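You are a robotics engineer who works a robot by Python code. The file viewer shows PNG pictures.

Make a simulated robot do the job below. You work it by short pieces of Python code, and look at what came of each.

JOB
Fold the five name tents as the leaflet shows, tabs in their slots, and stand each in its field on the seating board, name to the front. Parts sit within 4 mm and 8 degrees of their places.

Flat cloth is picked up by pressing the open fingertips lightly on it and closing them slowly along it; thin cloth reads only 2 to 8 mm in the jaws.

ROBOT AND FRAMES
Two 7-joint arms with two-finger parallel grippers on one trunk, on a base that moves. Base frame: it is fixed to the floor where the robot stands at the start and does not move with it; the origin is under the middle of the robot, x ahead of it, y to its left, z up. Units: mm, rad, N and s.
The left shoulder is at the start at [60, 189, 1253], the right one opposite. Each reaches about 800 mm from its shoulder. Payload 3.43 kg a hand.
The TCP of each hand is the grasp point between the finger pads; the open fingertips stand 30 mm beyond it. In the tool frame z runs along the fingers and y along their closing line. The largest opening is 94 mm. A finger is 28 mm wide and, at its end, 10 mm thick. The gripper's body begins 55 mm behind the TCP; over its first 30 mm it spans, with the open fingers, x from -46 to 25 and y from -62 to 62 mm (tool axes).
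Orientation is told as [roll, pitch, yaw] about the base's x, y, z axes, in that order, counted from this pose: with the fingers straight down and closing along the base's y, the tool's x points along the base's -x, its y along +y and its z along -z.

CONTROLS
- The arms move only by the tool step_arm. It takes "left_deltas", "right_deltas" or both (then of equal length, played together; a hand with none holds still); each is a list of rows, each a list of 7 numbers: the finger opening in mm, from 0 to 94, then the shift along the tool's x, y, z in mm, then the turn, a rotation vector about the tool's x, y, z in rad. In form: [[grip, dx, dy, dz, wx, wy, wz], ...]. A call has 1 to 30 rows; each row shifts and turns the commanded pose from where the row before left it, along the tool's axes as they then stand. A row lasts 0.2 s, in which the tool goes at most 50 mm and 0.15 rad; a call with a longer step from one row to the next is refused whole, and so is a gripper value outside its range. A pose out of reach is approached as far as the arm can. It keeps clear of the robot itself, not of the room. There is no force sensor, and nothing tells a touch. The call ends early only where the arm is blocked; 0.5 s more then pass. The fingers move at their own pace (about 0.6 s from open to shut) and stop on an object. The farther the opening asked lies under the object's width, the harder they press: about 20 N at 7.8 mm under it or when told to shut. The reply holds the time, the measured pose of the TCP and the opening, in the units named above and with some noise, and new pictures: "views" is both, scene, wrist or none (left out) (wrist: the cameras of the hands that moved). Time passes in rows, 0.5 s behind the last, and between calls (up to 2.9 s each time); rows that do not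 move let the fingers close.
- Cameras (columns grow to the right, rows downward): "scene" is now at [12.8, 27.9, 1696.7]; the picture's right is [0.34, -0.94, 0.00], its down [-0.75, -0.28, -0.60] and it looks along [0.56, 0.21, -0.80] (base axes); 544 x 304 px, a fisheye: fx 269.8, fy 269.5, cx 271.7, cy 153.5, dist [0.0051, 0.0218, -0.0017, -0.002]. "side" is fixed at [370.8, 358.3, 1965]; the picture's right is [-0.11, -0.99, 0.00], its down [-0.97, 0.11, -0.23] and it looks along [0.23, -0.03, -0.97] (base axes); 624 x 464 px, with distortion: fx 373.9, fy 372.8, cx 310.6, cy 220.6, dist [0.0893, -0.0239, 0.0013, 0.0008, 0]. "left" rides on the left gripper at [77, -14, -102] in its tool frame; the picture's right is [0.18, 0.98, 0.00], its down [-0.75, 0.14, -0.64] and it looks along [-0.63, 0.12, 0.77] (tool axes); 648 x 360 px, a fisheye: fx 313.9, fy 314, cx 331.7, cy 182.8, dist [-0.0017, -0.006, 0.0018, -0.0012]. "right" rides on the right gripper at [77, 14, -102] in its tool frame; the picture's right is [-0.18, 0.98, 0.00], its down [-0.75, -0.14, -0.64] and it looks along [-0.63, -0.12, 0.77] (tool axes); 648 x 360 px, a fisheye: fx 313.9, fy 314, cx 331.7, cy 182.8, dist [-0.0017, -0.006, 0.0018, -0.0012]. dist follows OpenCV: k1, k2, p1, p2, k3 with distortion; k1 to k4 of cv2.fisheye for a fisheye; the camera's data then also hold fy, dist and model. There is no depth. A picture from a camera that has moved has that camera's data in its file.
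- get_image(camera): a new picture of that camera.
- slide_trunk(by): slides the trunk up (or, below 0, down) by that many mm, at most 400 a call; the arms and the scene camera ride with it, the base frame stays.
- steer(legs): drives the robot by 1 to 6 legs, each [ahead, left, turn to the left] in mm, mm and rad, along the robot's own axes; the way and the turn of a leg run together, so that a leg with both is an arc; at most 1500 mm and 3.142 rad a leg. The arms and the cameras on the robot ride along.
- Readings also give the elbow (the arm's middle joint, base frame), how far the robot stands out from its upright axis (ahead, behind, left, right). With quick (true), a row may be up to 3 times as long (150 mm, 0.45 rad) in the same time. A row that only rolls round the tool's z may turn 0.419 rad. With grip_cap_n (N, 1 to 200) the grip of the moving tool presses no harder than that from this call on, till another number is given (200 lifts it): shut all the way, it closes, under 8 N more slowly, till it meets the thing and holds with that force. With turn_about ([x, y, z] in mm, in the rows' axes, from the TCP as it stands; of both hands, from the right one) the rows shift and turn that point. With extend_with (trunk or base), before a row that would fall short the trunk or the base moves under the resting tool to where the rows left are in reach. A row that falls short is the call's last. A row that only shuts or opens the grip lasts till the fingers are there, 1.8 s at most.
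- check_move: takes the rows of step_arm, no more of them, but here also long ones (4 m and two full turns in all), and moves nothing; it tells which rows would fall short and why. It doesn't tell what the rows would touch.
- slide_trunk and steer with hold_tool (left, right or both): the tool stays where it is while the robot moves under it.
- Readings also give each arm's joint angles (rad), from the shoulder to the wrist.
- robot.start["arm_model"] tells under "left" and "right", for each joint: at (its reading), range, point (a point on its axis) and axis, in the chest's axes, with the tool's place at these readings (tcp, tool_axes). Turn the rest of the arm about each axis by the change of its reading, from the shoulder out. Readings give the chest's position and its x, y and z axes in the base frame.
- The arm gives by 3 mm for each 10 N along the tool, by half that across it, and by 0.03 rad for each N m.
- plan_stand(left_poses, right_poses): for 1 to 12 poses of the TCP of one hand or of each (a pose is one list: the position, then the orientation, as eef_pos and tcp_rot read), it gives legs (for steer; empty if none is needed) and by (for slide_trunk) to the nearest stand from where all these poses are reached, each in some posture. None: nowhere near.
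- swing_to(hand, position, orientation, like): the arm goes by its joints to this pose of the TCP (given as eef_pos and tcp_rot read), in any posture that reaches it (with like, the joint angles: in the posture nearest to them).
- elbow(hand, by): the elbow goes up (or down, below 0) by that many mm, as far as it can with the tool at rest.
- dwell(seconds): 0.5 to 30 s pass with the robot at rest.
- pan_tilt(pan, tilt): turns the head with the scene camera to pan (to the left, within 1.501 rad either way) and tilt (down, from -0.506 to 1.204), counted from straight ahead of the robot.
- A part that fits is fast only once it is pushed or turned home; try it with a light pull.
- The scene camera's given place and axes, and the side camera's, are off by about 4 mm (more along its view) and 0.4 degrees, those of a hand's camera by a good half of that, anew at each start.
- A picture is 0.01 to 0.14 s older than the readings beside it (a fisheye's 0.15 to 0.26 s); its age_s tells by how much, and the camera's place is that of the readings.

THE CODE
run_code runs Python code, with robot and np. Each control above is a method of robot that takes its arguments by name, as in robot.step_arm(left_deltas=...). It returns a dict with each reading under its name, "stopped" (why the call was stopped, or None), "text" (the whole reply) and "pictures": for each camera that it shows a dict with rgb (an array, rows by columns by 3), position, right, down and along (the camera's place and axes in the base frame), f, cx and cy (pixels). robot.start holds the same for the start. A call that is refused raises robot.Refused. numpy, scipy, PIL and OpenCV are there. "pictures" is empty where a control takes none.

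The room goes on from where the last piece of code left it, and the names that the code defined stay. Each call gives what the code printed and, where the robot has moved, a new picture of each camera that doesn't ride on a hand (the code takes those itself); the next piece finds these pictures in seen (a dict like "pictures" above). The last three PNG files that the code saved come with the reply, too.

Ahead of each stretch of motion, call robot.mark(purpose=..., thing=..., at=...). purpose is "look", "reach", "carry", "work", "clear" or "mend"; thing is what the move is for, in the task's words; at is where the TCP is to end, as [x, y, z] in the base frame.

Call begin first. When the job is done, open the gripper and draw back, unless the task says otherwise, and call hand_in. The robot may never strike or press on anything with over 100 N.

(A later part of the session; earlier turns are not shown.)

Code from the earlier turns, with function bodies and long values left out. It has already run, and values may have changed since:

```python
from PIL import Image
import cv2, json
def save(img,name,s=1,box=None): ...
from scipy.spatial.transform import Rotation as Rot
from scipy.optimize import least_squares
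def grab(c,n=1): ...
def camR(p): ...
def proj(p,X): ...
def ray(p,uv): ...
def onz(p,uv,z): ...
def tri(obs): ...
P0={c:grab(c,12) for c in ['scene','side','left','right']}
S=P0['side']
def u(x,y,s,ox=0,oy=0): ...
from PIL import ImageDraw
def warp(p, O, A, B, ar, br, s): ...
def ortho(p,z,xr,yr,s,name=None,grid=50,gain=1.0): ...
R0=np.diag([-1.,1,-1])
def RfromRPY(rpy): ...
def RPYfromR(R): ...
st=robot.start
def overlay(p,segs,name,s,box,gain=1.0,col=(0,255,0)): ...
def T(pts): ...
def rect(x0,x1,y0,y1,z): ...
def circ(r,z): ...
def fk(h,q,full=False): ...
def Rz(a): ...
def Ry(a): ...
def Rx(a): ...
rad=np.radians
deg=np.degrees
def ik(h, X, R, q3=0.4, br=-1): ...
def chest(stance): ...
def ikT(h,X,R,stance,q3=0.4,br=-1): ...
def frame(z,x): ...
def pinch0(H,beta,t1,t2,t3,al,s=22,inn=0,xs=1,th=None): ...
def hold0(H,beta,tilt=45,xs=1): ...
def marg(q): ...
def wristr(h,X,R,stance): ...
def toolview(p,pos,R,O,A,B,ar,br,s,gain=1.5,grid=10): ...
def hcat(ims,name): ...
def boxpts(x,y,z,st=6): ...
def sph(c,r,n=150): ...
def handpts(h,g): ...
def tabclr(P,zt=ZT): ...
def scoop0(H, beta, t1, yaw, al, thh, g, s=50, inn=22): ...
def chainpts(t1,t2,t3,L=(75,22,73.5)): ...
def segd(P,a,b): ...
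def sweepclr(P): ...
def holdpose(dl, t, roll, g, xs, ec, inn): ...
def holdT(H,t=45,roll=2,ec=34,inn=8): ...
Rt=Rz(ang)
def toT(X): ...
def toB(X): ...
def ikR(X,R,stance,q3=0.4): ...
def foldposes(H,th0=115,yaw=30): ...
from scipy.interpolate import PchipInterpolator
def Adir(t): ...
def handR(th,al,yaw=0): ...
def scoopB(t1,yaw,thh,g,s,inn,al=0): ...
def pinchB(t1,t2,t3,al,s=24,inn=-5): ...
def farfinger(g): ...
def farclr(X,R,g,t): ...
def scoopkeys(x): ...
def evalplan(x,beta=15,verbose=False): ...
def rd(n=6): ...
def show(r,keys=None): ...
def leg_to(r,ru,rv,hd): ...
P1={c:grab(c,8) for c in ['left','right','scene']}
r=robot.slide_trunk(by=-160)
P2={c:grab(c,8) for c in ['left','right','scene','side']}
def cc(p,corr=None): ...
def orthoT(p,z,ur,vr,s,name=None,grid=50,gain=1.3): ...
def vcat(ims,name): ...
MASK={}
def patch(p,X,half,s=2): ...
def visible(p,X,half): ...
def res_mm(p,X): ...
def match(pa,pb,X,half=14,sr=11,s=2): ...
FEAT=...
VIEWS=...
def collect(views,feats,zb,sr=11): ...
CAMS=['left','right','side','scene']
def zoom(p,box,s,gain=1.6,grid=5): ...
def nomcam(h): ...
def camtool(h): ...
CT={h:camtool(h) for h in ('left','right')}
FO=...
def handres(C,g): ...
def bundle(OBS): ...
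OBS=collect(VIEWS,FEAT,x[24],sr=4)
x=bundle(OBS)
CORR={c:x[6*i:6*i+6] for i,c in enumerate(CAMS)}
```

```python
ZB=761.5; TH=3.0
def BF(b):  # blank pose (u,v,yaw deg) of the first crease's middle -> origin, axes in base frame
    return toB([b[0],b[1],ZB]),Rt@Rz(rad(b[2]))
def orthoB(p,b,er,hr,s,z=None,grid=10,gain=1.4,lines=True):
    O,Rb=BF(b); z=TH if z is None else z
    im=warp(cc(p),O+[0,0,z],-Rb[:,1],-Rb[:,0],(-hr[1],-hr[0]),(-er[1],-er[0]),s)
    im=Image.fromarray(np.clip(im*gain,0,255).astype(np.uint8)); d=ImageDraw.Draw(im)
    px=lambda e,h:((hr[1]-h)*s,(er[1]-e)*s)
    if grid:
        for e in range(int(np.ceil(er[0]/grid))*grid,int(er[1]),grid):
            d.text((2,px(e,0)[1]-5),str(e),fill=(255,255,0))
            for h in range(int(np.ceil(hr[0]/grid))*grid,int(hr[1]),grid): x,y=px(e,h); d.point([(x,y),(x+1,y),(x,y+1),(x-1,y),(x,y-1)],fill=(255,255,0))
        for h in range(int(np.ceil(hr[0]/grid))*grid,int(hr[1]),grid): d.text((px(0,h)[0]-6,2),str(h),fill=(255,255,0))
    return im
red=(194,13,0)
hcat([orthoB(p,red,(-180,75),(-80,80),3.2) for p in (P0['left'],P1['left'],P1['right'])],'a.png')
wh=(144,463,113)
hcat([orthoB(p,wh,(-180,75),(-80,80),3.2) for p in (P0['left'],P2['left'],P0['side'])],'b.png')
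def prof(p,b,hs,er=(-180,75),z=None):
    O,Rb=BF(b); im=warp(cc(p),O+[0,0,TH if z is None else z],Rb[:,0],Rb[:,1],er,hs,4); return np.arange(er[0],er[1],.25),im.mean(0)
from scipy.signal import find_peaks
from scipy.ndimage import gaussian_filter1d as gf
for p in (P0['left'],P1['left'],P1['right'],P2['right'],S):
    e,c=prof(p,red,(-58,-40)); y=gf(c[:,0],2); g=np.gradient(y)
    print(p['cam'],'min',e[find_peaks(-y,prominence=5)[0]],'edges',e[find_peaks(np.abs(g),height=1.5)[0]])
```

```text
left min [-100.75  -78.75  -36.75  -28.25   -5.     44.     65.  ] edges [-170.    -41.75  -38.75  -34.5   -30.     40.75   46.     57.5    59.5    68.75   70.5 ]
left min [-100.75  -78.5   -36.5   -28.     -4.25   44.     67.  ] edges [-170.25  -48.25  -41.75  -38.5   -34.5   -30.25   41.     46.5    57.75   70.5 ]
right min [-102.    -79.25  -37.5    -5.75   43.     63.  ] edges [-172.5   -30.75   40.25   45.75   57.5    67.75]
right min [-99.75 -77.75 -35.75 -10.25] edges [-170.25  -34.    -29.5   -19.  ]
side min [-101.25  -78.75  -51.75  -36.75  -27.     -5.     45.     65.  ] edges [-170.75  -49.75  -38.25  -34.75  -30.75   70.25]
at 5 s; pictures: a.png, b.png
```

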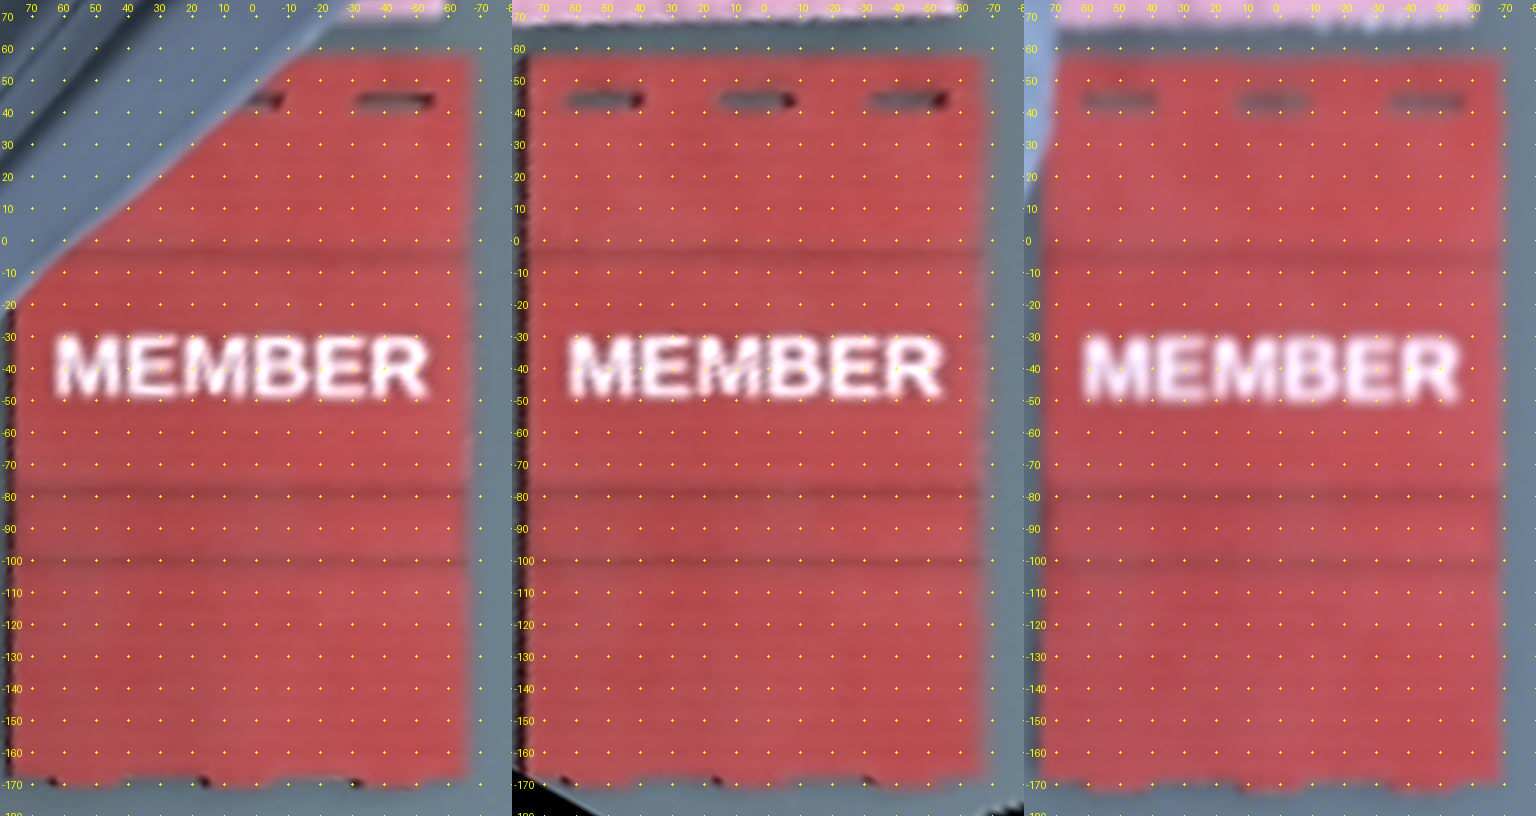

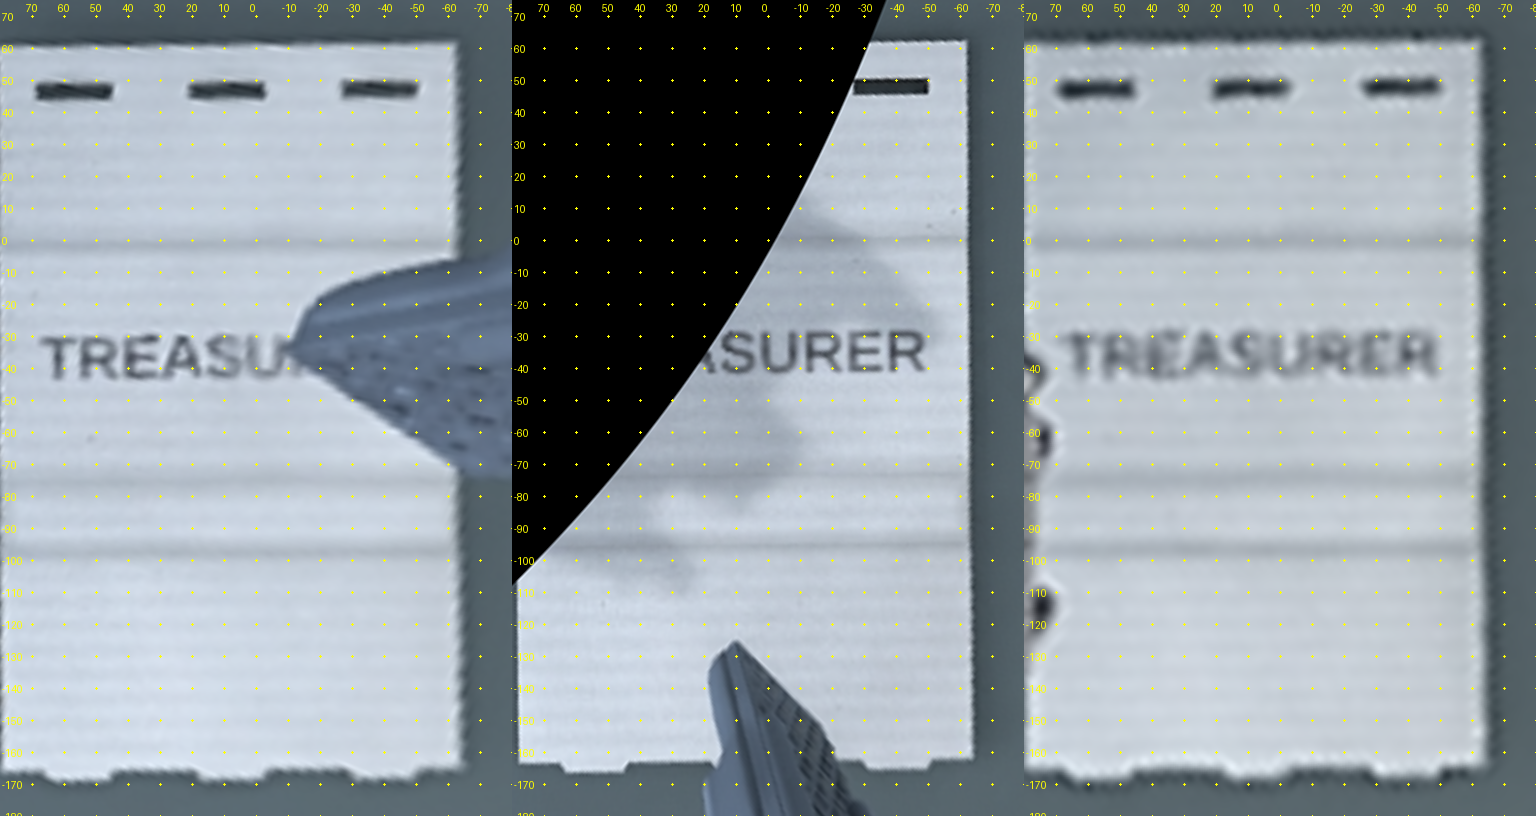

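```python
from scipy.spatial.transform import Slerp, RotationSpline
LAST=r
def meas(h,r=None):
    r=r or LAST; return np.array(r[h+'_eef_pos'],float),RfromRPY(r[h+'_tcp_rot'])
CMD={h:meas(h) for h in ('left','right')}; GRIP={'left':94.,'right':94.}
def chestF(r=None):
    r=r or LAST; return np.array(r['chest position'],float),np.array(r['chest axes'],float).T
def ikB(h,X,R,br,q3=None):
    c,C=chestF(); q=ik(h,C.T@(X-c),C.T@R,LAST[h+'_joint angles'][2] if q3 is None else q3,br); return q
def fkB(h,q):
    c,C=chestF(); X,A=fk(h,q); u_,_,vt=np.linalg.svd(C@A); return C@X+c,u_@vt
def dense(keys,n=12,smooth=True):
    # keys: list of (X,R,g); smooth path through them
    Xs=np.array([k[0] for k in keys]); Rs=Rot.from_matrix([k[1] for k in keys]); gs=np.array([k[2] for k in keys],float)
    d=np.sqrt(np.linalg.norm(np.diff(Xs,axis=0),axis=1)**2+(200*(Rs[:-1].inv()*Rs[1:]).magnitude())**2)+1e-3
    t=np.r_[0,np.cumsum(d)]; tt=np.concatenate([np.linspace(t[i],t[i+1],n,endpoint=False) for i in range(len(d))]+[[t[-1]]])
    P=PchipInterpolator(t,Xs)(tt) if smooth and len(keys)>2 else np.array([np.interp(tt,t,Xs[:,i]) for i in range(3)]).T
    return list(zip(P,Slerp(t,Rs)(tt).as_matrix(),np.interp(tt,t,gs)))
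def cost(path,vm,wm):
    Xs=np.array([k[0] for k in path]); Rs=Rot.from_matrix([k[1] for k in path])
    return np.r_[0,np.cumsum(np.maximum(np.linalg.norm(np.diff(Xs,axis=0),axis=1)/vm,(Rs[:-1].inv()*Rs[1:]).magnitude()/wm)+1e-6)]
def timed(path,vm=35,wm=0.14,n=None,ease=(2,3)):
    c=cost(path,vm,wm); N=int(np.ceil(c[-1]+(ease[0]+ease[1])/2)); N=max(N,n or 0,1)
    w=np.array([min(1,(i+1)/(ease[0]+1),(N-i)/(ease[1]+1)) for i in range(N)]); s=np.cumsum(w)/w.sum()*c[-1]; s=np.minimum(s,c[-1])
    Xs=np.array([k[0] for k in path]); Rs=Slerp(c,Rot.from_matrix([k[1] for k in path]))(s).as_matrix()
    P=np.array([np.interp(s,c,Xs[:,i]) for i in range(3)]).T; g=np.interp(s,c,[k[2] for k in path])
    return list(zip(P,Rs,g))
def cur(h): return (CMD[h][0],CMD[h][1],GRIP[h])
def rows(h,poses,start=None):
    X,R=CMD[h] if start is None else start[:2]; out=[]
    for X2,R2,g in poses:
        out.append([float(np.clip(g,0,94))]+(R.T@(X2-X)).tolist()+Rot.from_matrix(R.T@R2).as_rotvec().tolist()); X,R=X2,R2
    return out
def err(h):
    X,R=meas(h); return (X-CMD[h][0])@Rt,deg(Rot.from_matrix(R@CMD[h][1].T).as_rotvec()@Rt)
def go(left=None,right=None,quiet=False,**kw):
    global LAST
    pl={h:list(p) for h,p in (('left',left),('right',right)) if p}; N=max(len(p) for p in pl.values())
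    for h in pl: pl[h]+=[pl[h][-1]]*(N-len(pl[h]))
    k=int(np.ceil(N/30)); sz=int(np.ceil(N/k))
    for i in range(0,N,sz):
        LAST=robot.step_arm(**{h+'_deltas':rows(h,p[i:i+sz]) for h,p in pl.items()},**kw)
        for h,p in pl.items(): X,R,g=p[i:i+sz][-1]; CMD[h]=(X,R); GRIP[h]=g
        if LAST['stopped']: print('STOPPED',LAST['stopped'],LAST['text']); return False
    if not quiet:
        for h in pl: print(h,'at',toT(LAST[h+'_eef_pos']),'err',*err(h),'w',LAST[h+'_width'],'q',deg(LAST[h+'_joint angles']).round(),'t',LAST['time'])
    return True
def chk(h,poses):
    if len(poses)>30: poses=[poses[int(round(i))] for i in np.linspace(0,len(poses)-1,30)]
    r=robot.check_move(**{h+'_deltas':rows(h,poses)}); print(h,r['text'])
def inB(b,X,R): O,Rb=BF(b); return Rb@X+O,Rb@R
def vert(uu,vv,z,yaw): return toB([uu,vv,z]),Rt@Rz(rad(yaw))@R0
def clrT(h,X,R,g): return tabclr(toT(np.vstack(handpts(h,g))@R.T+X)-[3,0,0],ZB+TH)
L1,L2,L3,WW=74.,22.,69.7,71.3
def scoopB(t1,yaw,thh,g,s,inn,al=0):
    C=np.array([0,-WW+inn,1.5])+(L1+L2+s)*Adir(t1)-1.5*np.array([np.sin(rad(t1)),0,np.cos(rad(t1))])
    R=handR(thh,al,yaw); return C-R@np.array([14,-g/2,30]),R
def pinchB(t1,t2,t3,al,s=24,inn=-5):
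    return np.array([0,-WW+inn,1.5])+L1*Adir(t1)+L2*Adir(t1+t2)+s*Adir(t1+t2+t3),handR(t1+t2+t3,al)
red=(189.4,16.5,0); redF=(78,0,-15)
Xs,Rs_=inB(redF,*scoopB(0,37,133,83,55,16,-13)); Xpre=Xs-[0,0,35]
qa=np.array(LAST['right_joint angles']); qb=ikB('right',Xpre,Rs_,-1); print(deg(qb))
def sm(s,a,b): s=np.clip((s-a)/(b-a),0,1); return s*s*(3-2*s)
path=[]
e0=CMD['right'][0]-fkB('right',qa)[0]; e1=Xpre-fkB('right',qb)[0]; r0=Rot.from_matrix(CMD['right'][1]@fkB('right',qa)[1].T).as_rotvec(); r1=Rot.from_matrix(Rs_@fkB('right',qb)[1].T).as_rotvec()
for s in np.linspace(0,1,61):
    f=np.array([sm(s,-.1,.75)*1.0,sm(s,0.1,1),0,sm(s,.5,1),sm(s,.4,.95),sm(s,0,.62),s]); f[0]=(f[0]-sm(0,-.1,.75))/(1-sm(0,-.1,.75))
    q=qa+(qb-qa)*f; q[3]+=rad(14)*np.sin(np.pi*s); X,R=fkB('right',q); X=X+e0*(1-s)+e1*s; R=Rot.from_rotvec(r0*(1-s)+r1*s).as_matrix()@R
    path.append((X,R,94-11*s))
    if round(s*60)%5==0: print(round(s,2),toT(X).round(),deg(q).round(),round(clrT('right',X,R,90)))
pR=timed(path); print(len(pR)); chk('right',pR)
```

```text
[  42.72   91.4    23.78   86.86 -107.04  -73.18 -157.63]
0.0 [ 17.  57. 882.] [-32.  23.  24. 109.  -0.  24.  33.] 88
0.08 [ 11.  19. 874.] [-26.  23.  24. 113.  -0.  19.  17.] 79
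0.17 [ 24. -34. 864.] [-17.  24.  24. 116.  -0.   7.   1.] 67
0.25 [  32. -102.  847.] [ -7.  28.  24. 119.  -0. -11. -15.] 45
0.33 [  20. -178.  830.] [  5.  34.  24. 122.  -0. -30. -31.] 19
0.42 [ -16. -244.  811.] [ 16.  42.  24. 123.  -0. -49. -47.] 0
0.5 [ -51. -266.  786.] [ 26.  52.  24. 123.  -9. -64. -63.] 33
0.58 [ -60. -240.  759.] [ 35.  61.  24. 121. -28. -72. -78.] 20
0.67 [ -58. -183.  736.] [ 41.  70.  24. 116. -51. -73. -94.] 6
0.75 [ -61. -115.  729.] [  43.   78.   24.  108.  -75.  -73. -110.] 11
0.83 [-79. -62. 723.] [  43.   85.   24.  100.  -95.  -73. -126.] 45
0.92 [-96. -43. 709.] [  43.   90.   24.   92. -106.  -73. -142.] 56
1.0 [-92. -54. 693.] [  43.   91.   24.   87. -107.  -73. -158.] 42
33
right every row is in reach
at 5 s; pictures: scene, side
```

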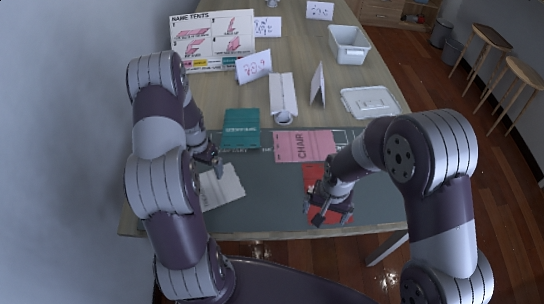

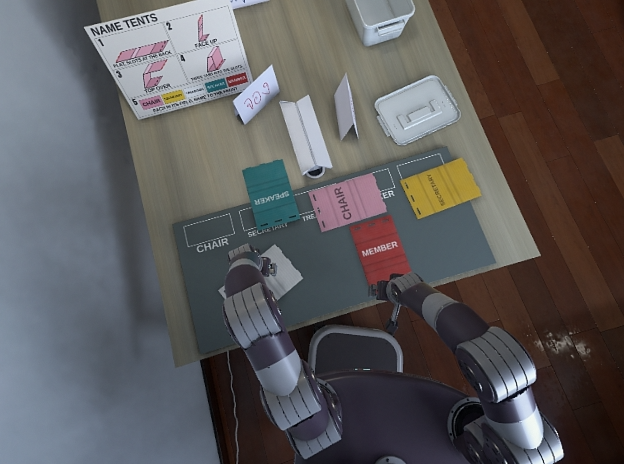

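```python
def ramp(s,a,b):
    x=np.clip((s-a)/(b-a),0,1); return 0.5*x+0.5*x*x*(3-2*x)
path=[]
for s in np.linspace(0,1,61):
    f=np.array([ramp(s,0,.85),ramp(s,0.25,1),0,ramp(s,.55,1),sm(s,.27,.85),ramp(s,0,.5),s])
    q=qa+(qb-qa)*f; q[3]+=rad(17)*np.sin(np.pi*s); X,R=fkB('right',q); X=X+e0*(1-s)+e1*s; R=Rot.from_rotvec(r0*(1-s)+r1*s).as_matrix()@R
    path.append((X,R,94-11*s))
    if round(s*60)%4==0: print(round(s,2),toT(X).round(),deg(q).round(),round(clrT('right',X,R,90)))
pR=timed(path,wm=0.145); print(len(pR)); chk('right',pR)
def dragpose(b,e,z,flip=0,h=0):
    O,Rb=BF(b); return O+Rb@[e,h,z+30],Rb@Rz(rad(flip))@R0
Xd,Rd=dragpose(red,-14,TH+9)
pL=timed(dense([cur('left'),(toB([180,200,850]),vert(0,0,0,-10)[1],94),(Xd+[0,0,25],Rd,94),(Xd,Rd,94)]),n=len(pR)-6); pL=[cur('left')]*4+pL; print(len(pL)); chk('left',pL)
from scipy.spatial import cKDTree
def hhclr(a,b):
    A=np.vstack(handpts('left',a[2]))@a[1].T+a[0]; B=np.vstack(handpts('right',b[2]))@b[1].T+b[0]; return cKDTree(A).query(B)[0].min()
print([round(hhclr(a,b)) for a,b in zip(pL,pR)])
```

```text
0.0 [ 17.  57. 882.] [-32.  23.  24. 109.  -0.  24.  33.] 88
0.07 [ 24.  36. 875.] [-29.  23.  24. 113.  -0.  15.  20.] 78
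0.13 [ 44.   8. 874.] [-24.  23.  24. 116.  -0.   2.   7.] 75
0.2 [ 70. -30. 883.] [-18.  23.  24. 119.  -0. -13.  -5.] 83
0.27 [ 89. -78. 899.] [-12.  24.  24. 122.  -0. -29. -18.] 93
0.33 [  91. -123.  900.] [ -5.  28.  24. 124.  -4. -44. -31.] 85
0.4 [  83. -143.  894.] [  2.  33.  24. 126. -14. -58. -43.] 74
0.47 [  67. -138.  881.] [ 10.  40.  24. 126. -29. -69. -56.] 57
0.53 [  35. -112.  855.] [ 17.  47.  24. 126. -46. -73. -69.] 30
0.6 [ -1. -81. 833.] [ 24.  54.  24. 124. -65. -73. -82.] 10
0.67 [-34. -59. 819.] [ 30.  62.  24. 119. -82. -73. -94.] 29
0.73 [-65. -46. 803.] [  36.   69.   24.  113.  -96.  -73. -107.] 51
0.8 [-88. -43. 780.] [  40.   76.   24.  107. -105.  -73. -120.] 63
0.87 [-94. -49. 749.] [  43.   82.   24.   99. -107.  -73. -132.] 60
0.93 [-94. -50. 718.] [  43.   88.   24.   93. -107.  -73. -145.] 51
1.0 [-92. -54. 693.] [  43.   91.   24.   87. -107.  -73. -158.] 42
30
right every row is in reach
28
left every row is in reach
[271, 279, 292, 305, 314, 319, 322, 331, 336, 335, 330, 318, 298, 275, 256, 241, 215, 194, 183, 174, 169, 171, 176, 187, 198, 205, 214, 222]
at 5 s; pictures: scene, side
```

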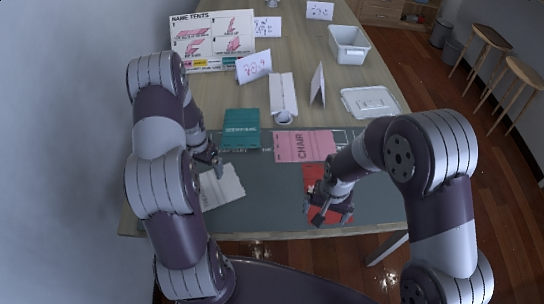

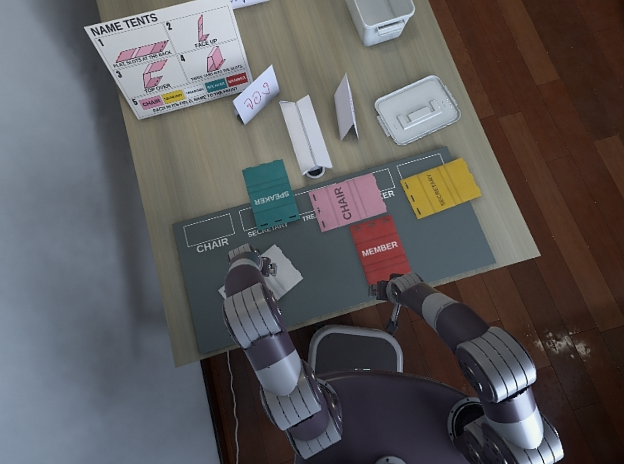

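```python
path2=[(X+[0,0,26*np.exp(-((s-.59)/.12)**2)],R,g) for (X,R,g),s in zip(path,np.linspace(0,1,61))]
pR=timed(path2,wm=0.146); print(len(pR),min(clrT('right',*p) for p in pR))
robot.mark(purpose='reach',thing='MEMBER name tent blank',at=Xd.round().tolist())
go(left=pL,right=pR)
P3={c:grab(c,8) for c in ['left','right']}
for c in P3: P3[c]['cam']=c
save(np.vstack([P3['left']['rgb'],P3['right']['rgb']]),'a.png',2)
orthoB(P3['left'],red,(-110,75),(-80,80),6).save('b.png')
```

```text
30 30.714373125706977
left at [174.94  18.28 803.1 ] err [-0.46  1.78 -0.4 ] [ 0.    0.11 -0.04] w 93.8 q [-21.  55.  14.  74.   0.  36.  43.] t 12.2
right at [-93.42 -53.47 694.  ] err [-1.52  1.01  0.84] [ 0.04 -0.08  0.07] w 83.1 q [  43.   73.   63.   55. -110.  -76. -147.] t 12.2
at 12 s; pictures: scene, side, a.png, b.png
```

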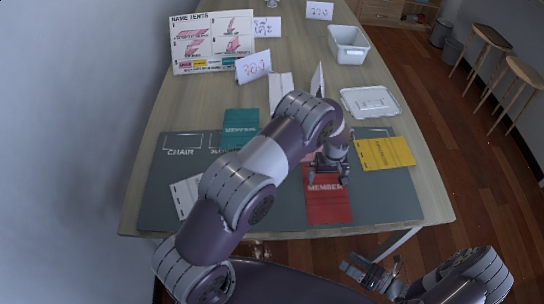

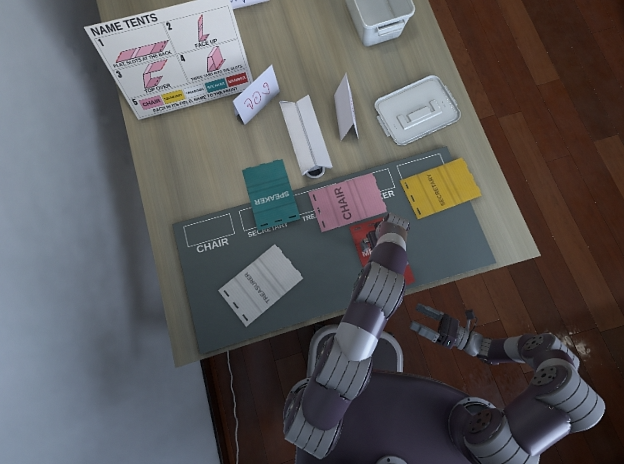

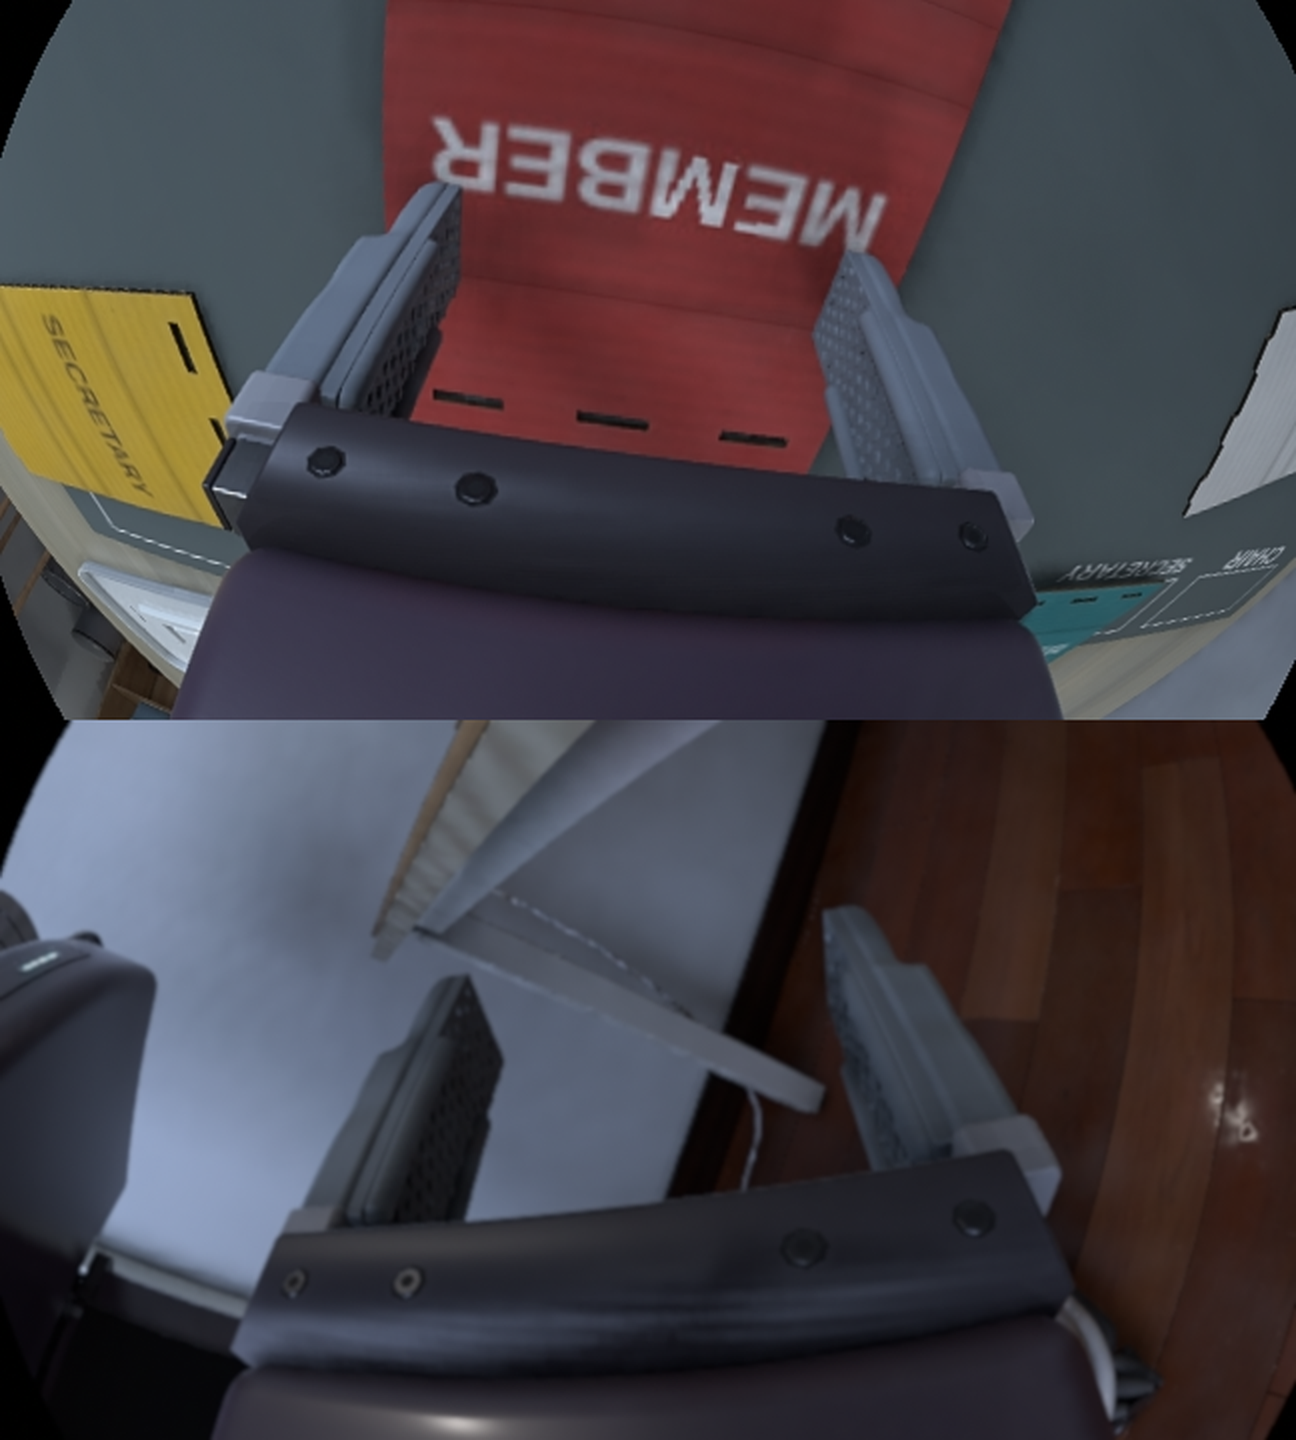

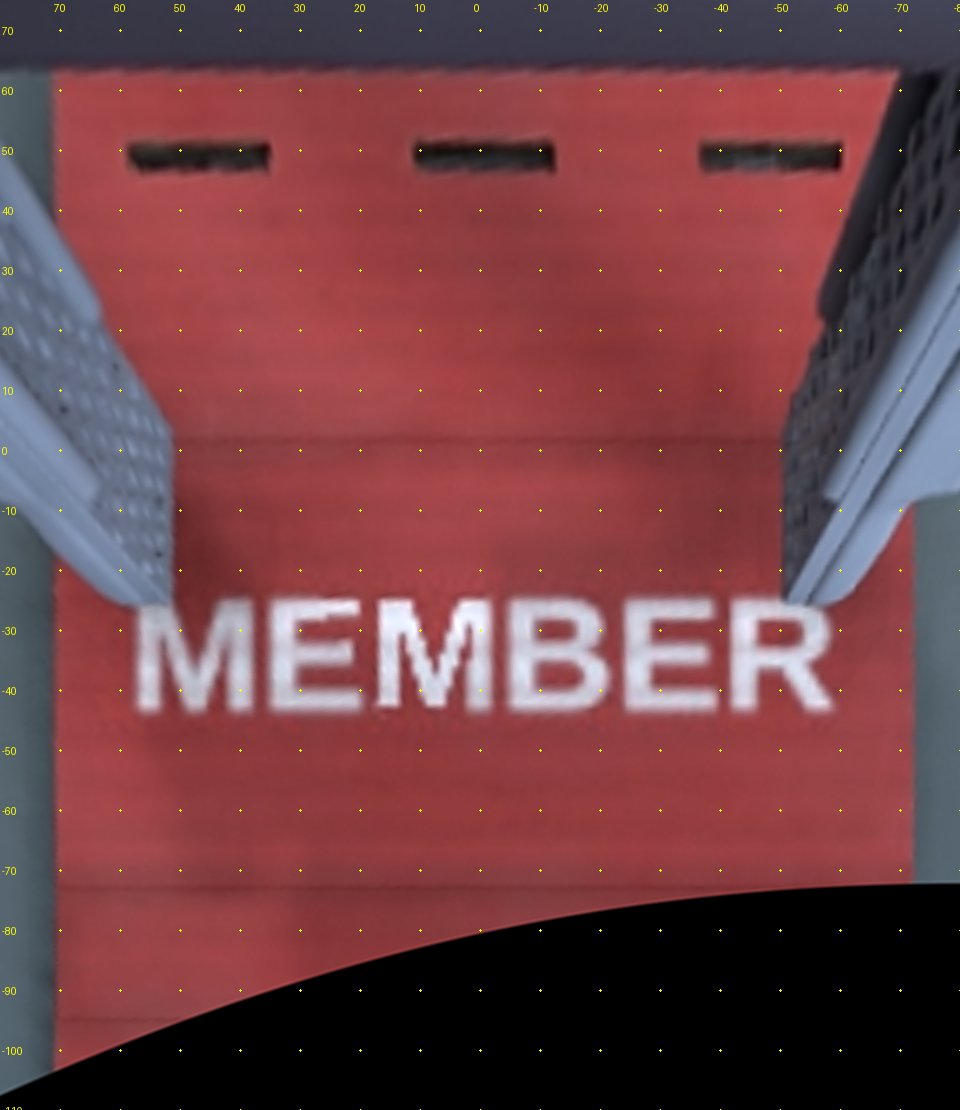

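```python
def grab(c,n=1):
    acc=None; ps=[]
    for i in range(n):
        p=robot.get_image(camera=c)['pictures'][c]
        acc=p['rgb'].astype(float) if acc is None else acc+p['rgb']; ps.append(p)
    p=dict(p); p['rgb']=np.clip(acc/n+0.5,0,255).astype(np.uint8); p['flt']=(acc/n).astype(np.float32); p['cam']=c
    for k in ('position','right','down','along'): p[k]=np.mean([q[k] for q in ps],axis=0)
    p['sd']=np.std([q['position'] for q in ps],axis=0)
    return p
def tcpcam(p):
    t=CT[p['cam']]; R=camR(p).T@camR(t); return p['position']-R@t['position'],R
def errc(h,p=None):
    p=p or grab(h,4); X,R=tcpcam(p); return (X-CMD[h][0])@Rt,deg(Rot.from_matrix(R@CMD[h][1].T).as_rotvec()@Rt),p['sd']
print(errc('left'),errc('right'))
for c,uv in (('right',[(75,130),(63,235),(43,265)]),):
    for q in uv:
        print([toT(P3[c]['position']+ray(cc(P3[c]),q)[0]*t).round() for t in (250,350,450)])
def line(h,d,n,g=None):
    X,R=CMD[h]; g=GRIP[h] if g is None else g; return [(X+np.array(d,float)*(i+1)/n,R,GRIP[h]+(g-GRIP[h])*(i+1)/n) for i in range(n)]
go(left=line('left',[0,0,-12],4))
print(toT(CMD['left'][0]),errc('left'))
```

```text
(array([-1.47, -0.03, -1.34]), array([-0.02,  0.18,  0.05]), array([0., 0., 0.])) (array([-1.25, -0.07,  0.52]), array([ 0.16, -0.05,  0.07]), array([0., 0., 0.]))
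[array([-120.,   72.,  833.]), array([-124.,  167.,  864.]), array([-128.,  262.,  894.])]
[array([-192.,   62.,  817.]), array([-225.,  153.,  841.]), array([-258.,  245.,  865.])]
[array([-215.,   50.,  826.]), array([-257.,  136.,  853.]), array([-299.,  223.,  881.])]
left at [173.29  17.57 792.2 ] err [-2.11  1.07  0.7 ] [ 0.    0.11 -0.04] w 93.8 q [-21.  57.  15.  73.   0.  36.  43.] t 13.5
[175.4  16.5 791.5] (array([-1.33,  0.82,  1.63]), array([0.07, 0.07, 0.02]), array([0., 0., 0.]))
at 13 s; pictures: scene, side
```

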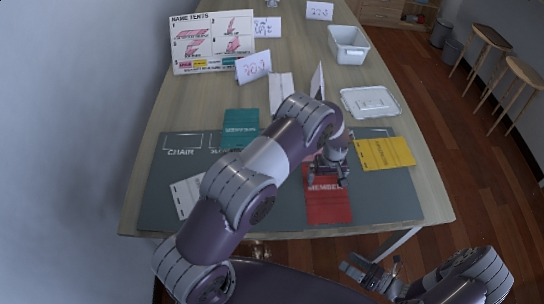

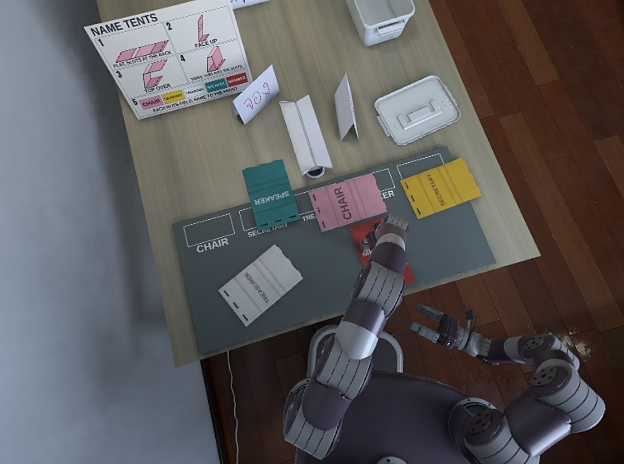

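```python
P4=grab('left',8)
def affine(pa,pb,b,er,hr,z=None):
    O,Rb=BF(b); O=O+[0,0,TH if z is None else z]
    A=warp(cc(pa),O,Rb[:,0],Rb[:,1],er,hr,3).mean(2); B=warp(cc(pb),O,Rb[:,0],Rb[:,1],er,hr,3).mean(2)
    hp=lambda I:cv2.GaussianBlur(I,(0,0),2)-cv2.GaussianBlur(I,(0,0),15)
    s,M=cv2.findTransformECC(hp(A),hp(B),np.eye(2,3,dtype=np.float32),cv2.MOTION_AFFINE,(3,100,1e-6),None,3)
    c=np.array([A.shape[1],A.shape[0]])/2; return s,M[:,:2].round(4).tolist(),(M[:,:2]@c+M[:,2]-c)/3
print(affine(P3['left'],P4,red,(-60,58),(-45,45)))
print(tcpcam(P3['left'])[0],tcpcam(P4)[0],LAST['left_eef_pos'],LAST['chest position'])
c,C=chestF(); print(fkB('left',LAST['left_joint angles'])[0])
hcat([orthoB(P3['left'],red,(-80,75),(-80,80),4.5),orthoB(P4,red,(-80,75),(-80,80),4.5)],'a.png')
```

```text
(0.9777201869369, [[0.9954000115394592, 0.0024999999441206455], [0.00039999998989515007, 0.9994999766349792]], array([0.44, 0.31]))
[555.73 118.24 802.16] [555.71 119.1  793.13] [554.9, 119.2, 792.2] [52.2, 206.4, 1091.9]
[552.68 119.64 793.4 ]
at 13 s; pictures: a.png
```

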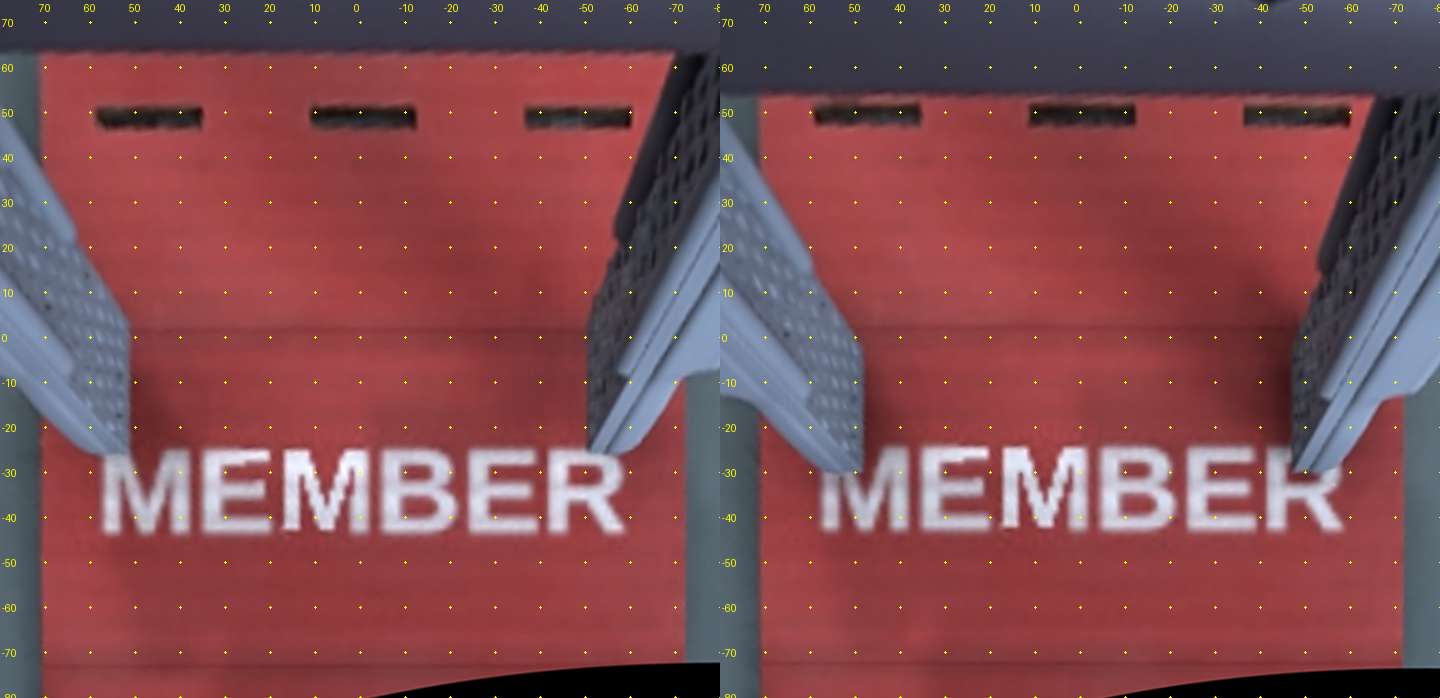

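```python
def dragpath(b0,b1,mid=None,n=24):
    X0,R0_=CMD['left']; O,Rb=BF(b0); x,Rr=Rb.T@(X0-O),Rb.T@R0_
    ks=np.array([b0]+(mid or [])+[b1],float); d=np.r_[0,np.cumsum(np.hypot(np.linalg.norm(np.diff(ks[:,:2],axis=0),axis=1),2*np.diff(ks[:,2])))]
    f=PchipInterpolator(d,ks); bs=[f(t) for t in np.linspace(0,d[-1],n*len(ks))]
    return [inB(b,x,Rr)+(GRIP['left'],) for b in bs],bs
red=(191,16,0)
pth,bs=dragpath(red,redF)
robot.mark(purpose='carry',thing='MEMBER name tent blank',at=pth[-1][0].round().tolist())
go(left=timed(pth,vm=16,wm=0.08))
P5={c:grab(c,8) for c in ['left','right','side']}
print(errc('left',P5['left']))
hcat([orthoB(P5['left'],redF,(-180,75),(-90,90),3.6),orthoB(P5['side'],redF,(-180,75),(-90,90),3.6)],'a.png')
save(np.vstack([P5['left']['rgb'],P5['right']['rgb']]),'b.png',2)
```

```text
left at [ 62.49   5.37 792.6 ] err [-0.57  0.85  1.1 ] [ 0.06 -0.01 -0.05] w 93.8 q [-32.  45.  22.  88.  -0.  24.  40.] t 15.9
(array([-0.12,  1.6 ,  1.08]), array([0.07, 0.01, 0.15]), array([0., 0., 0.]))
at 16 s; pictures: scene, side, a.png, b.png
```

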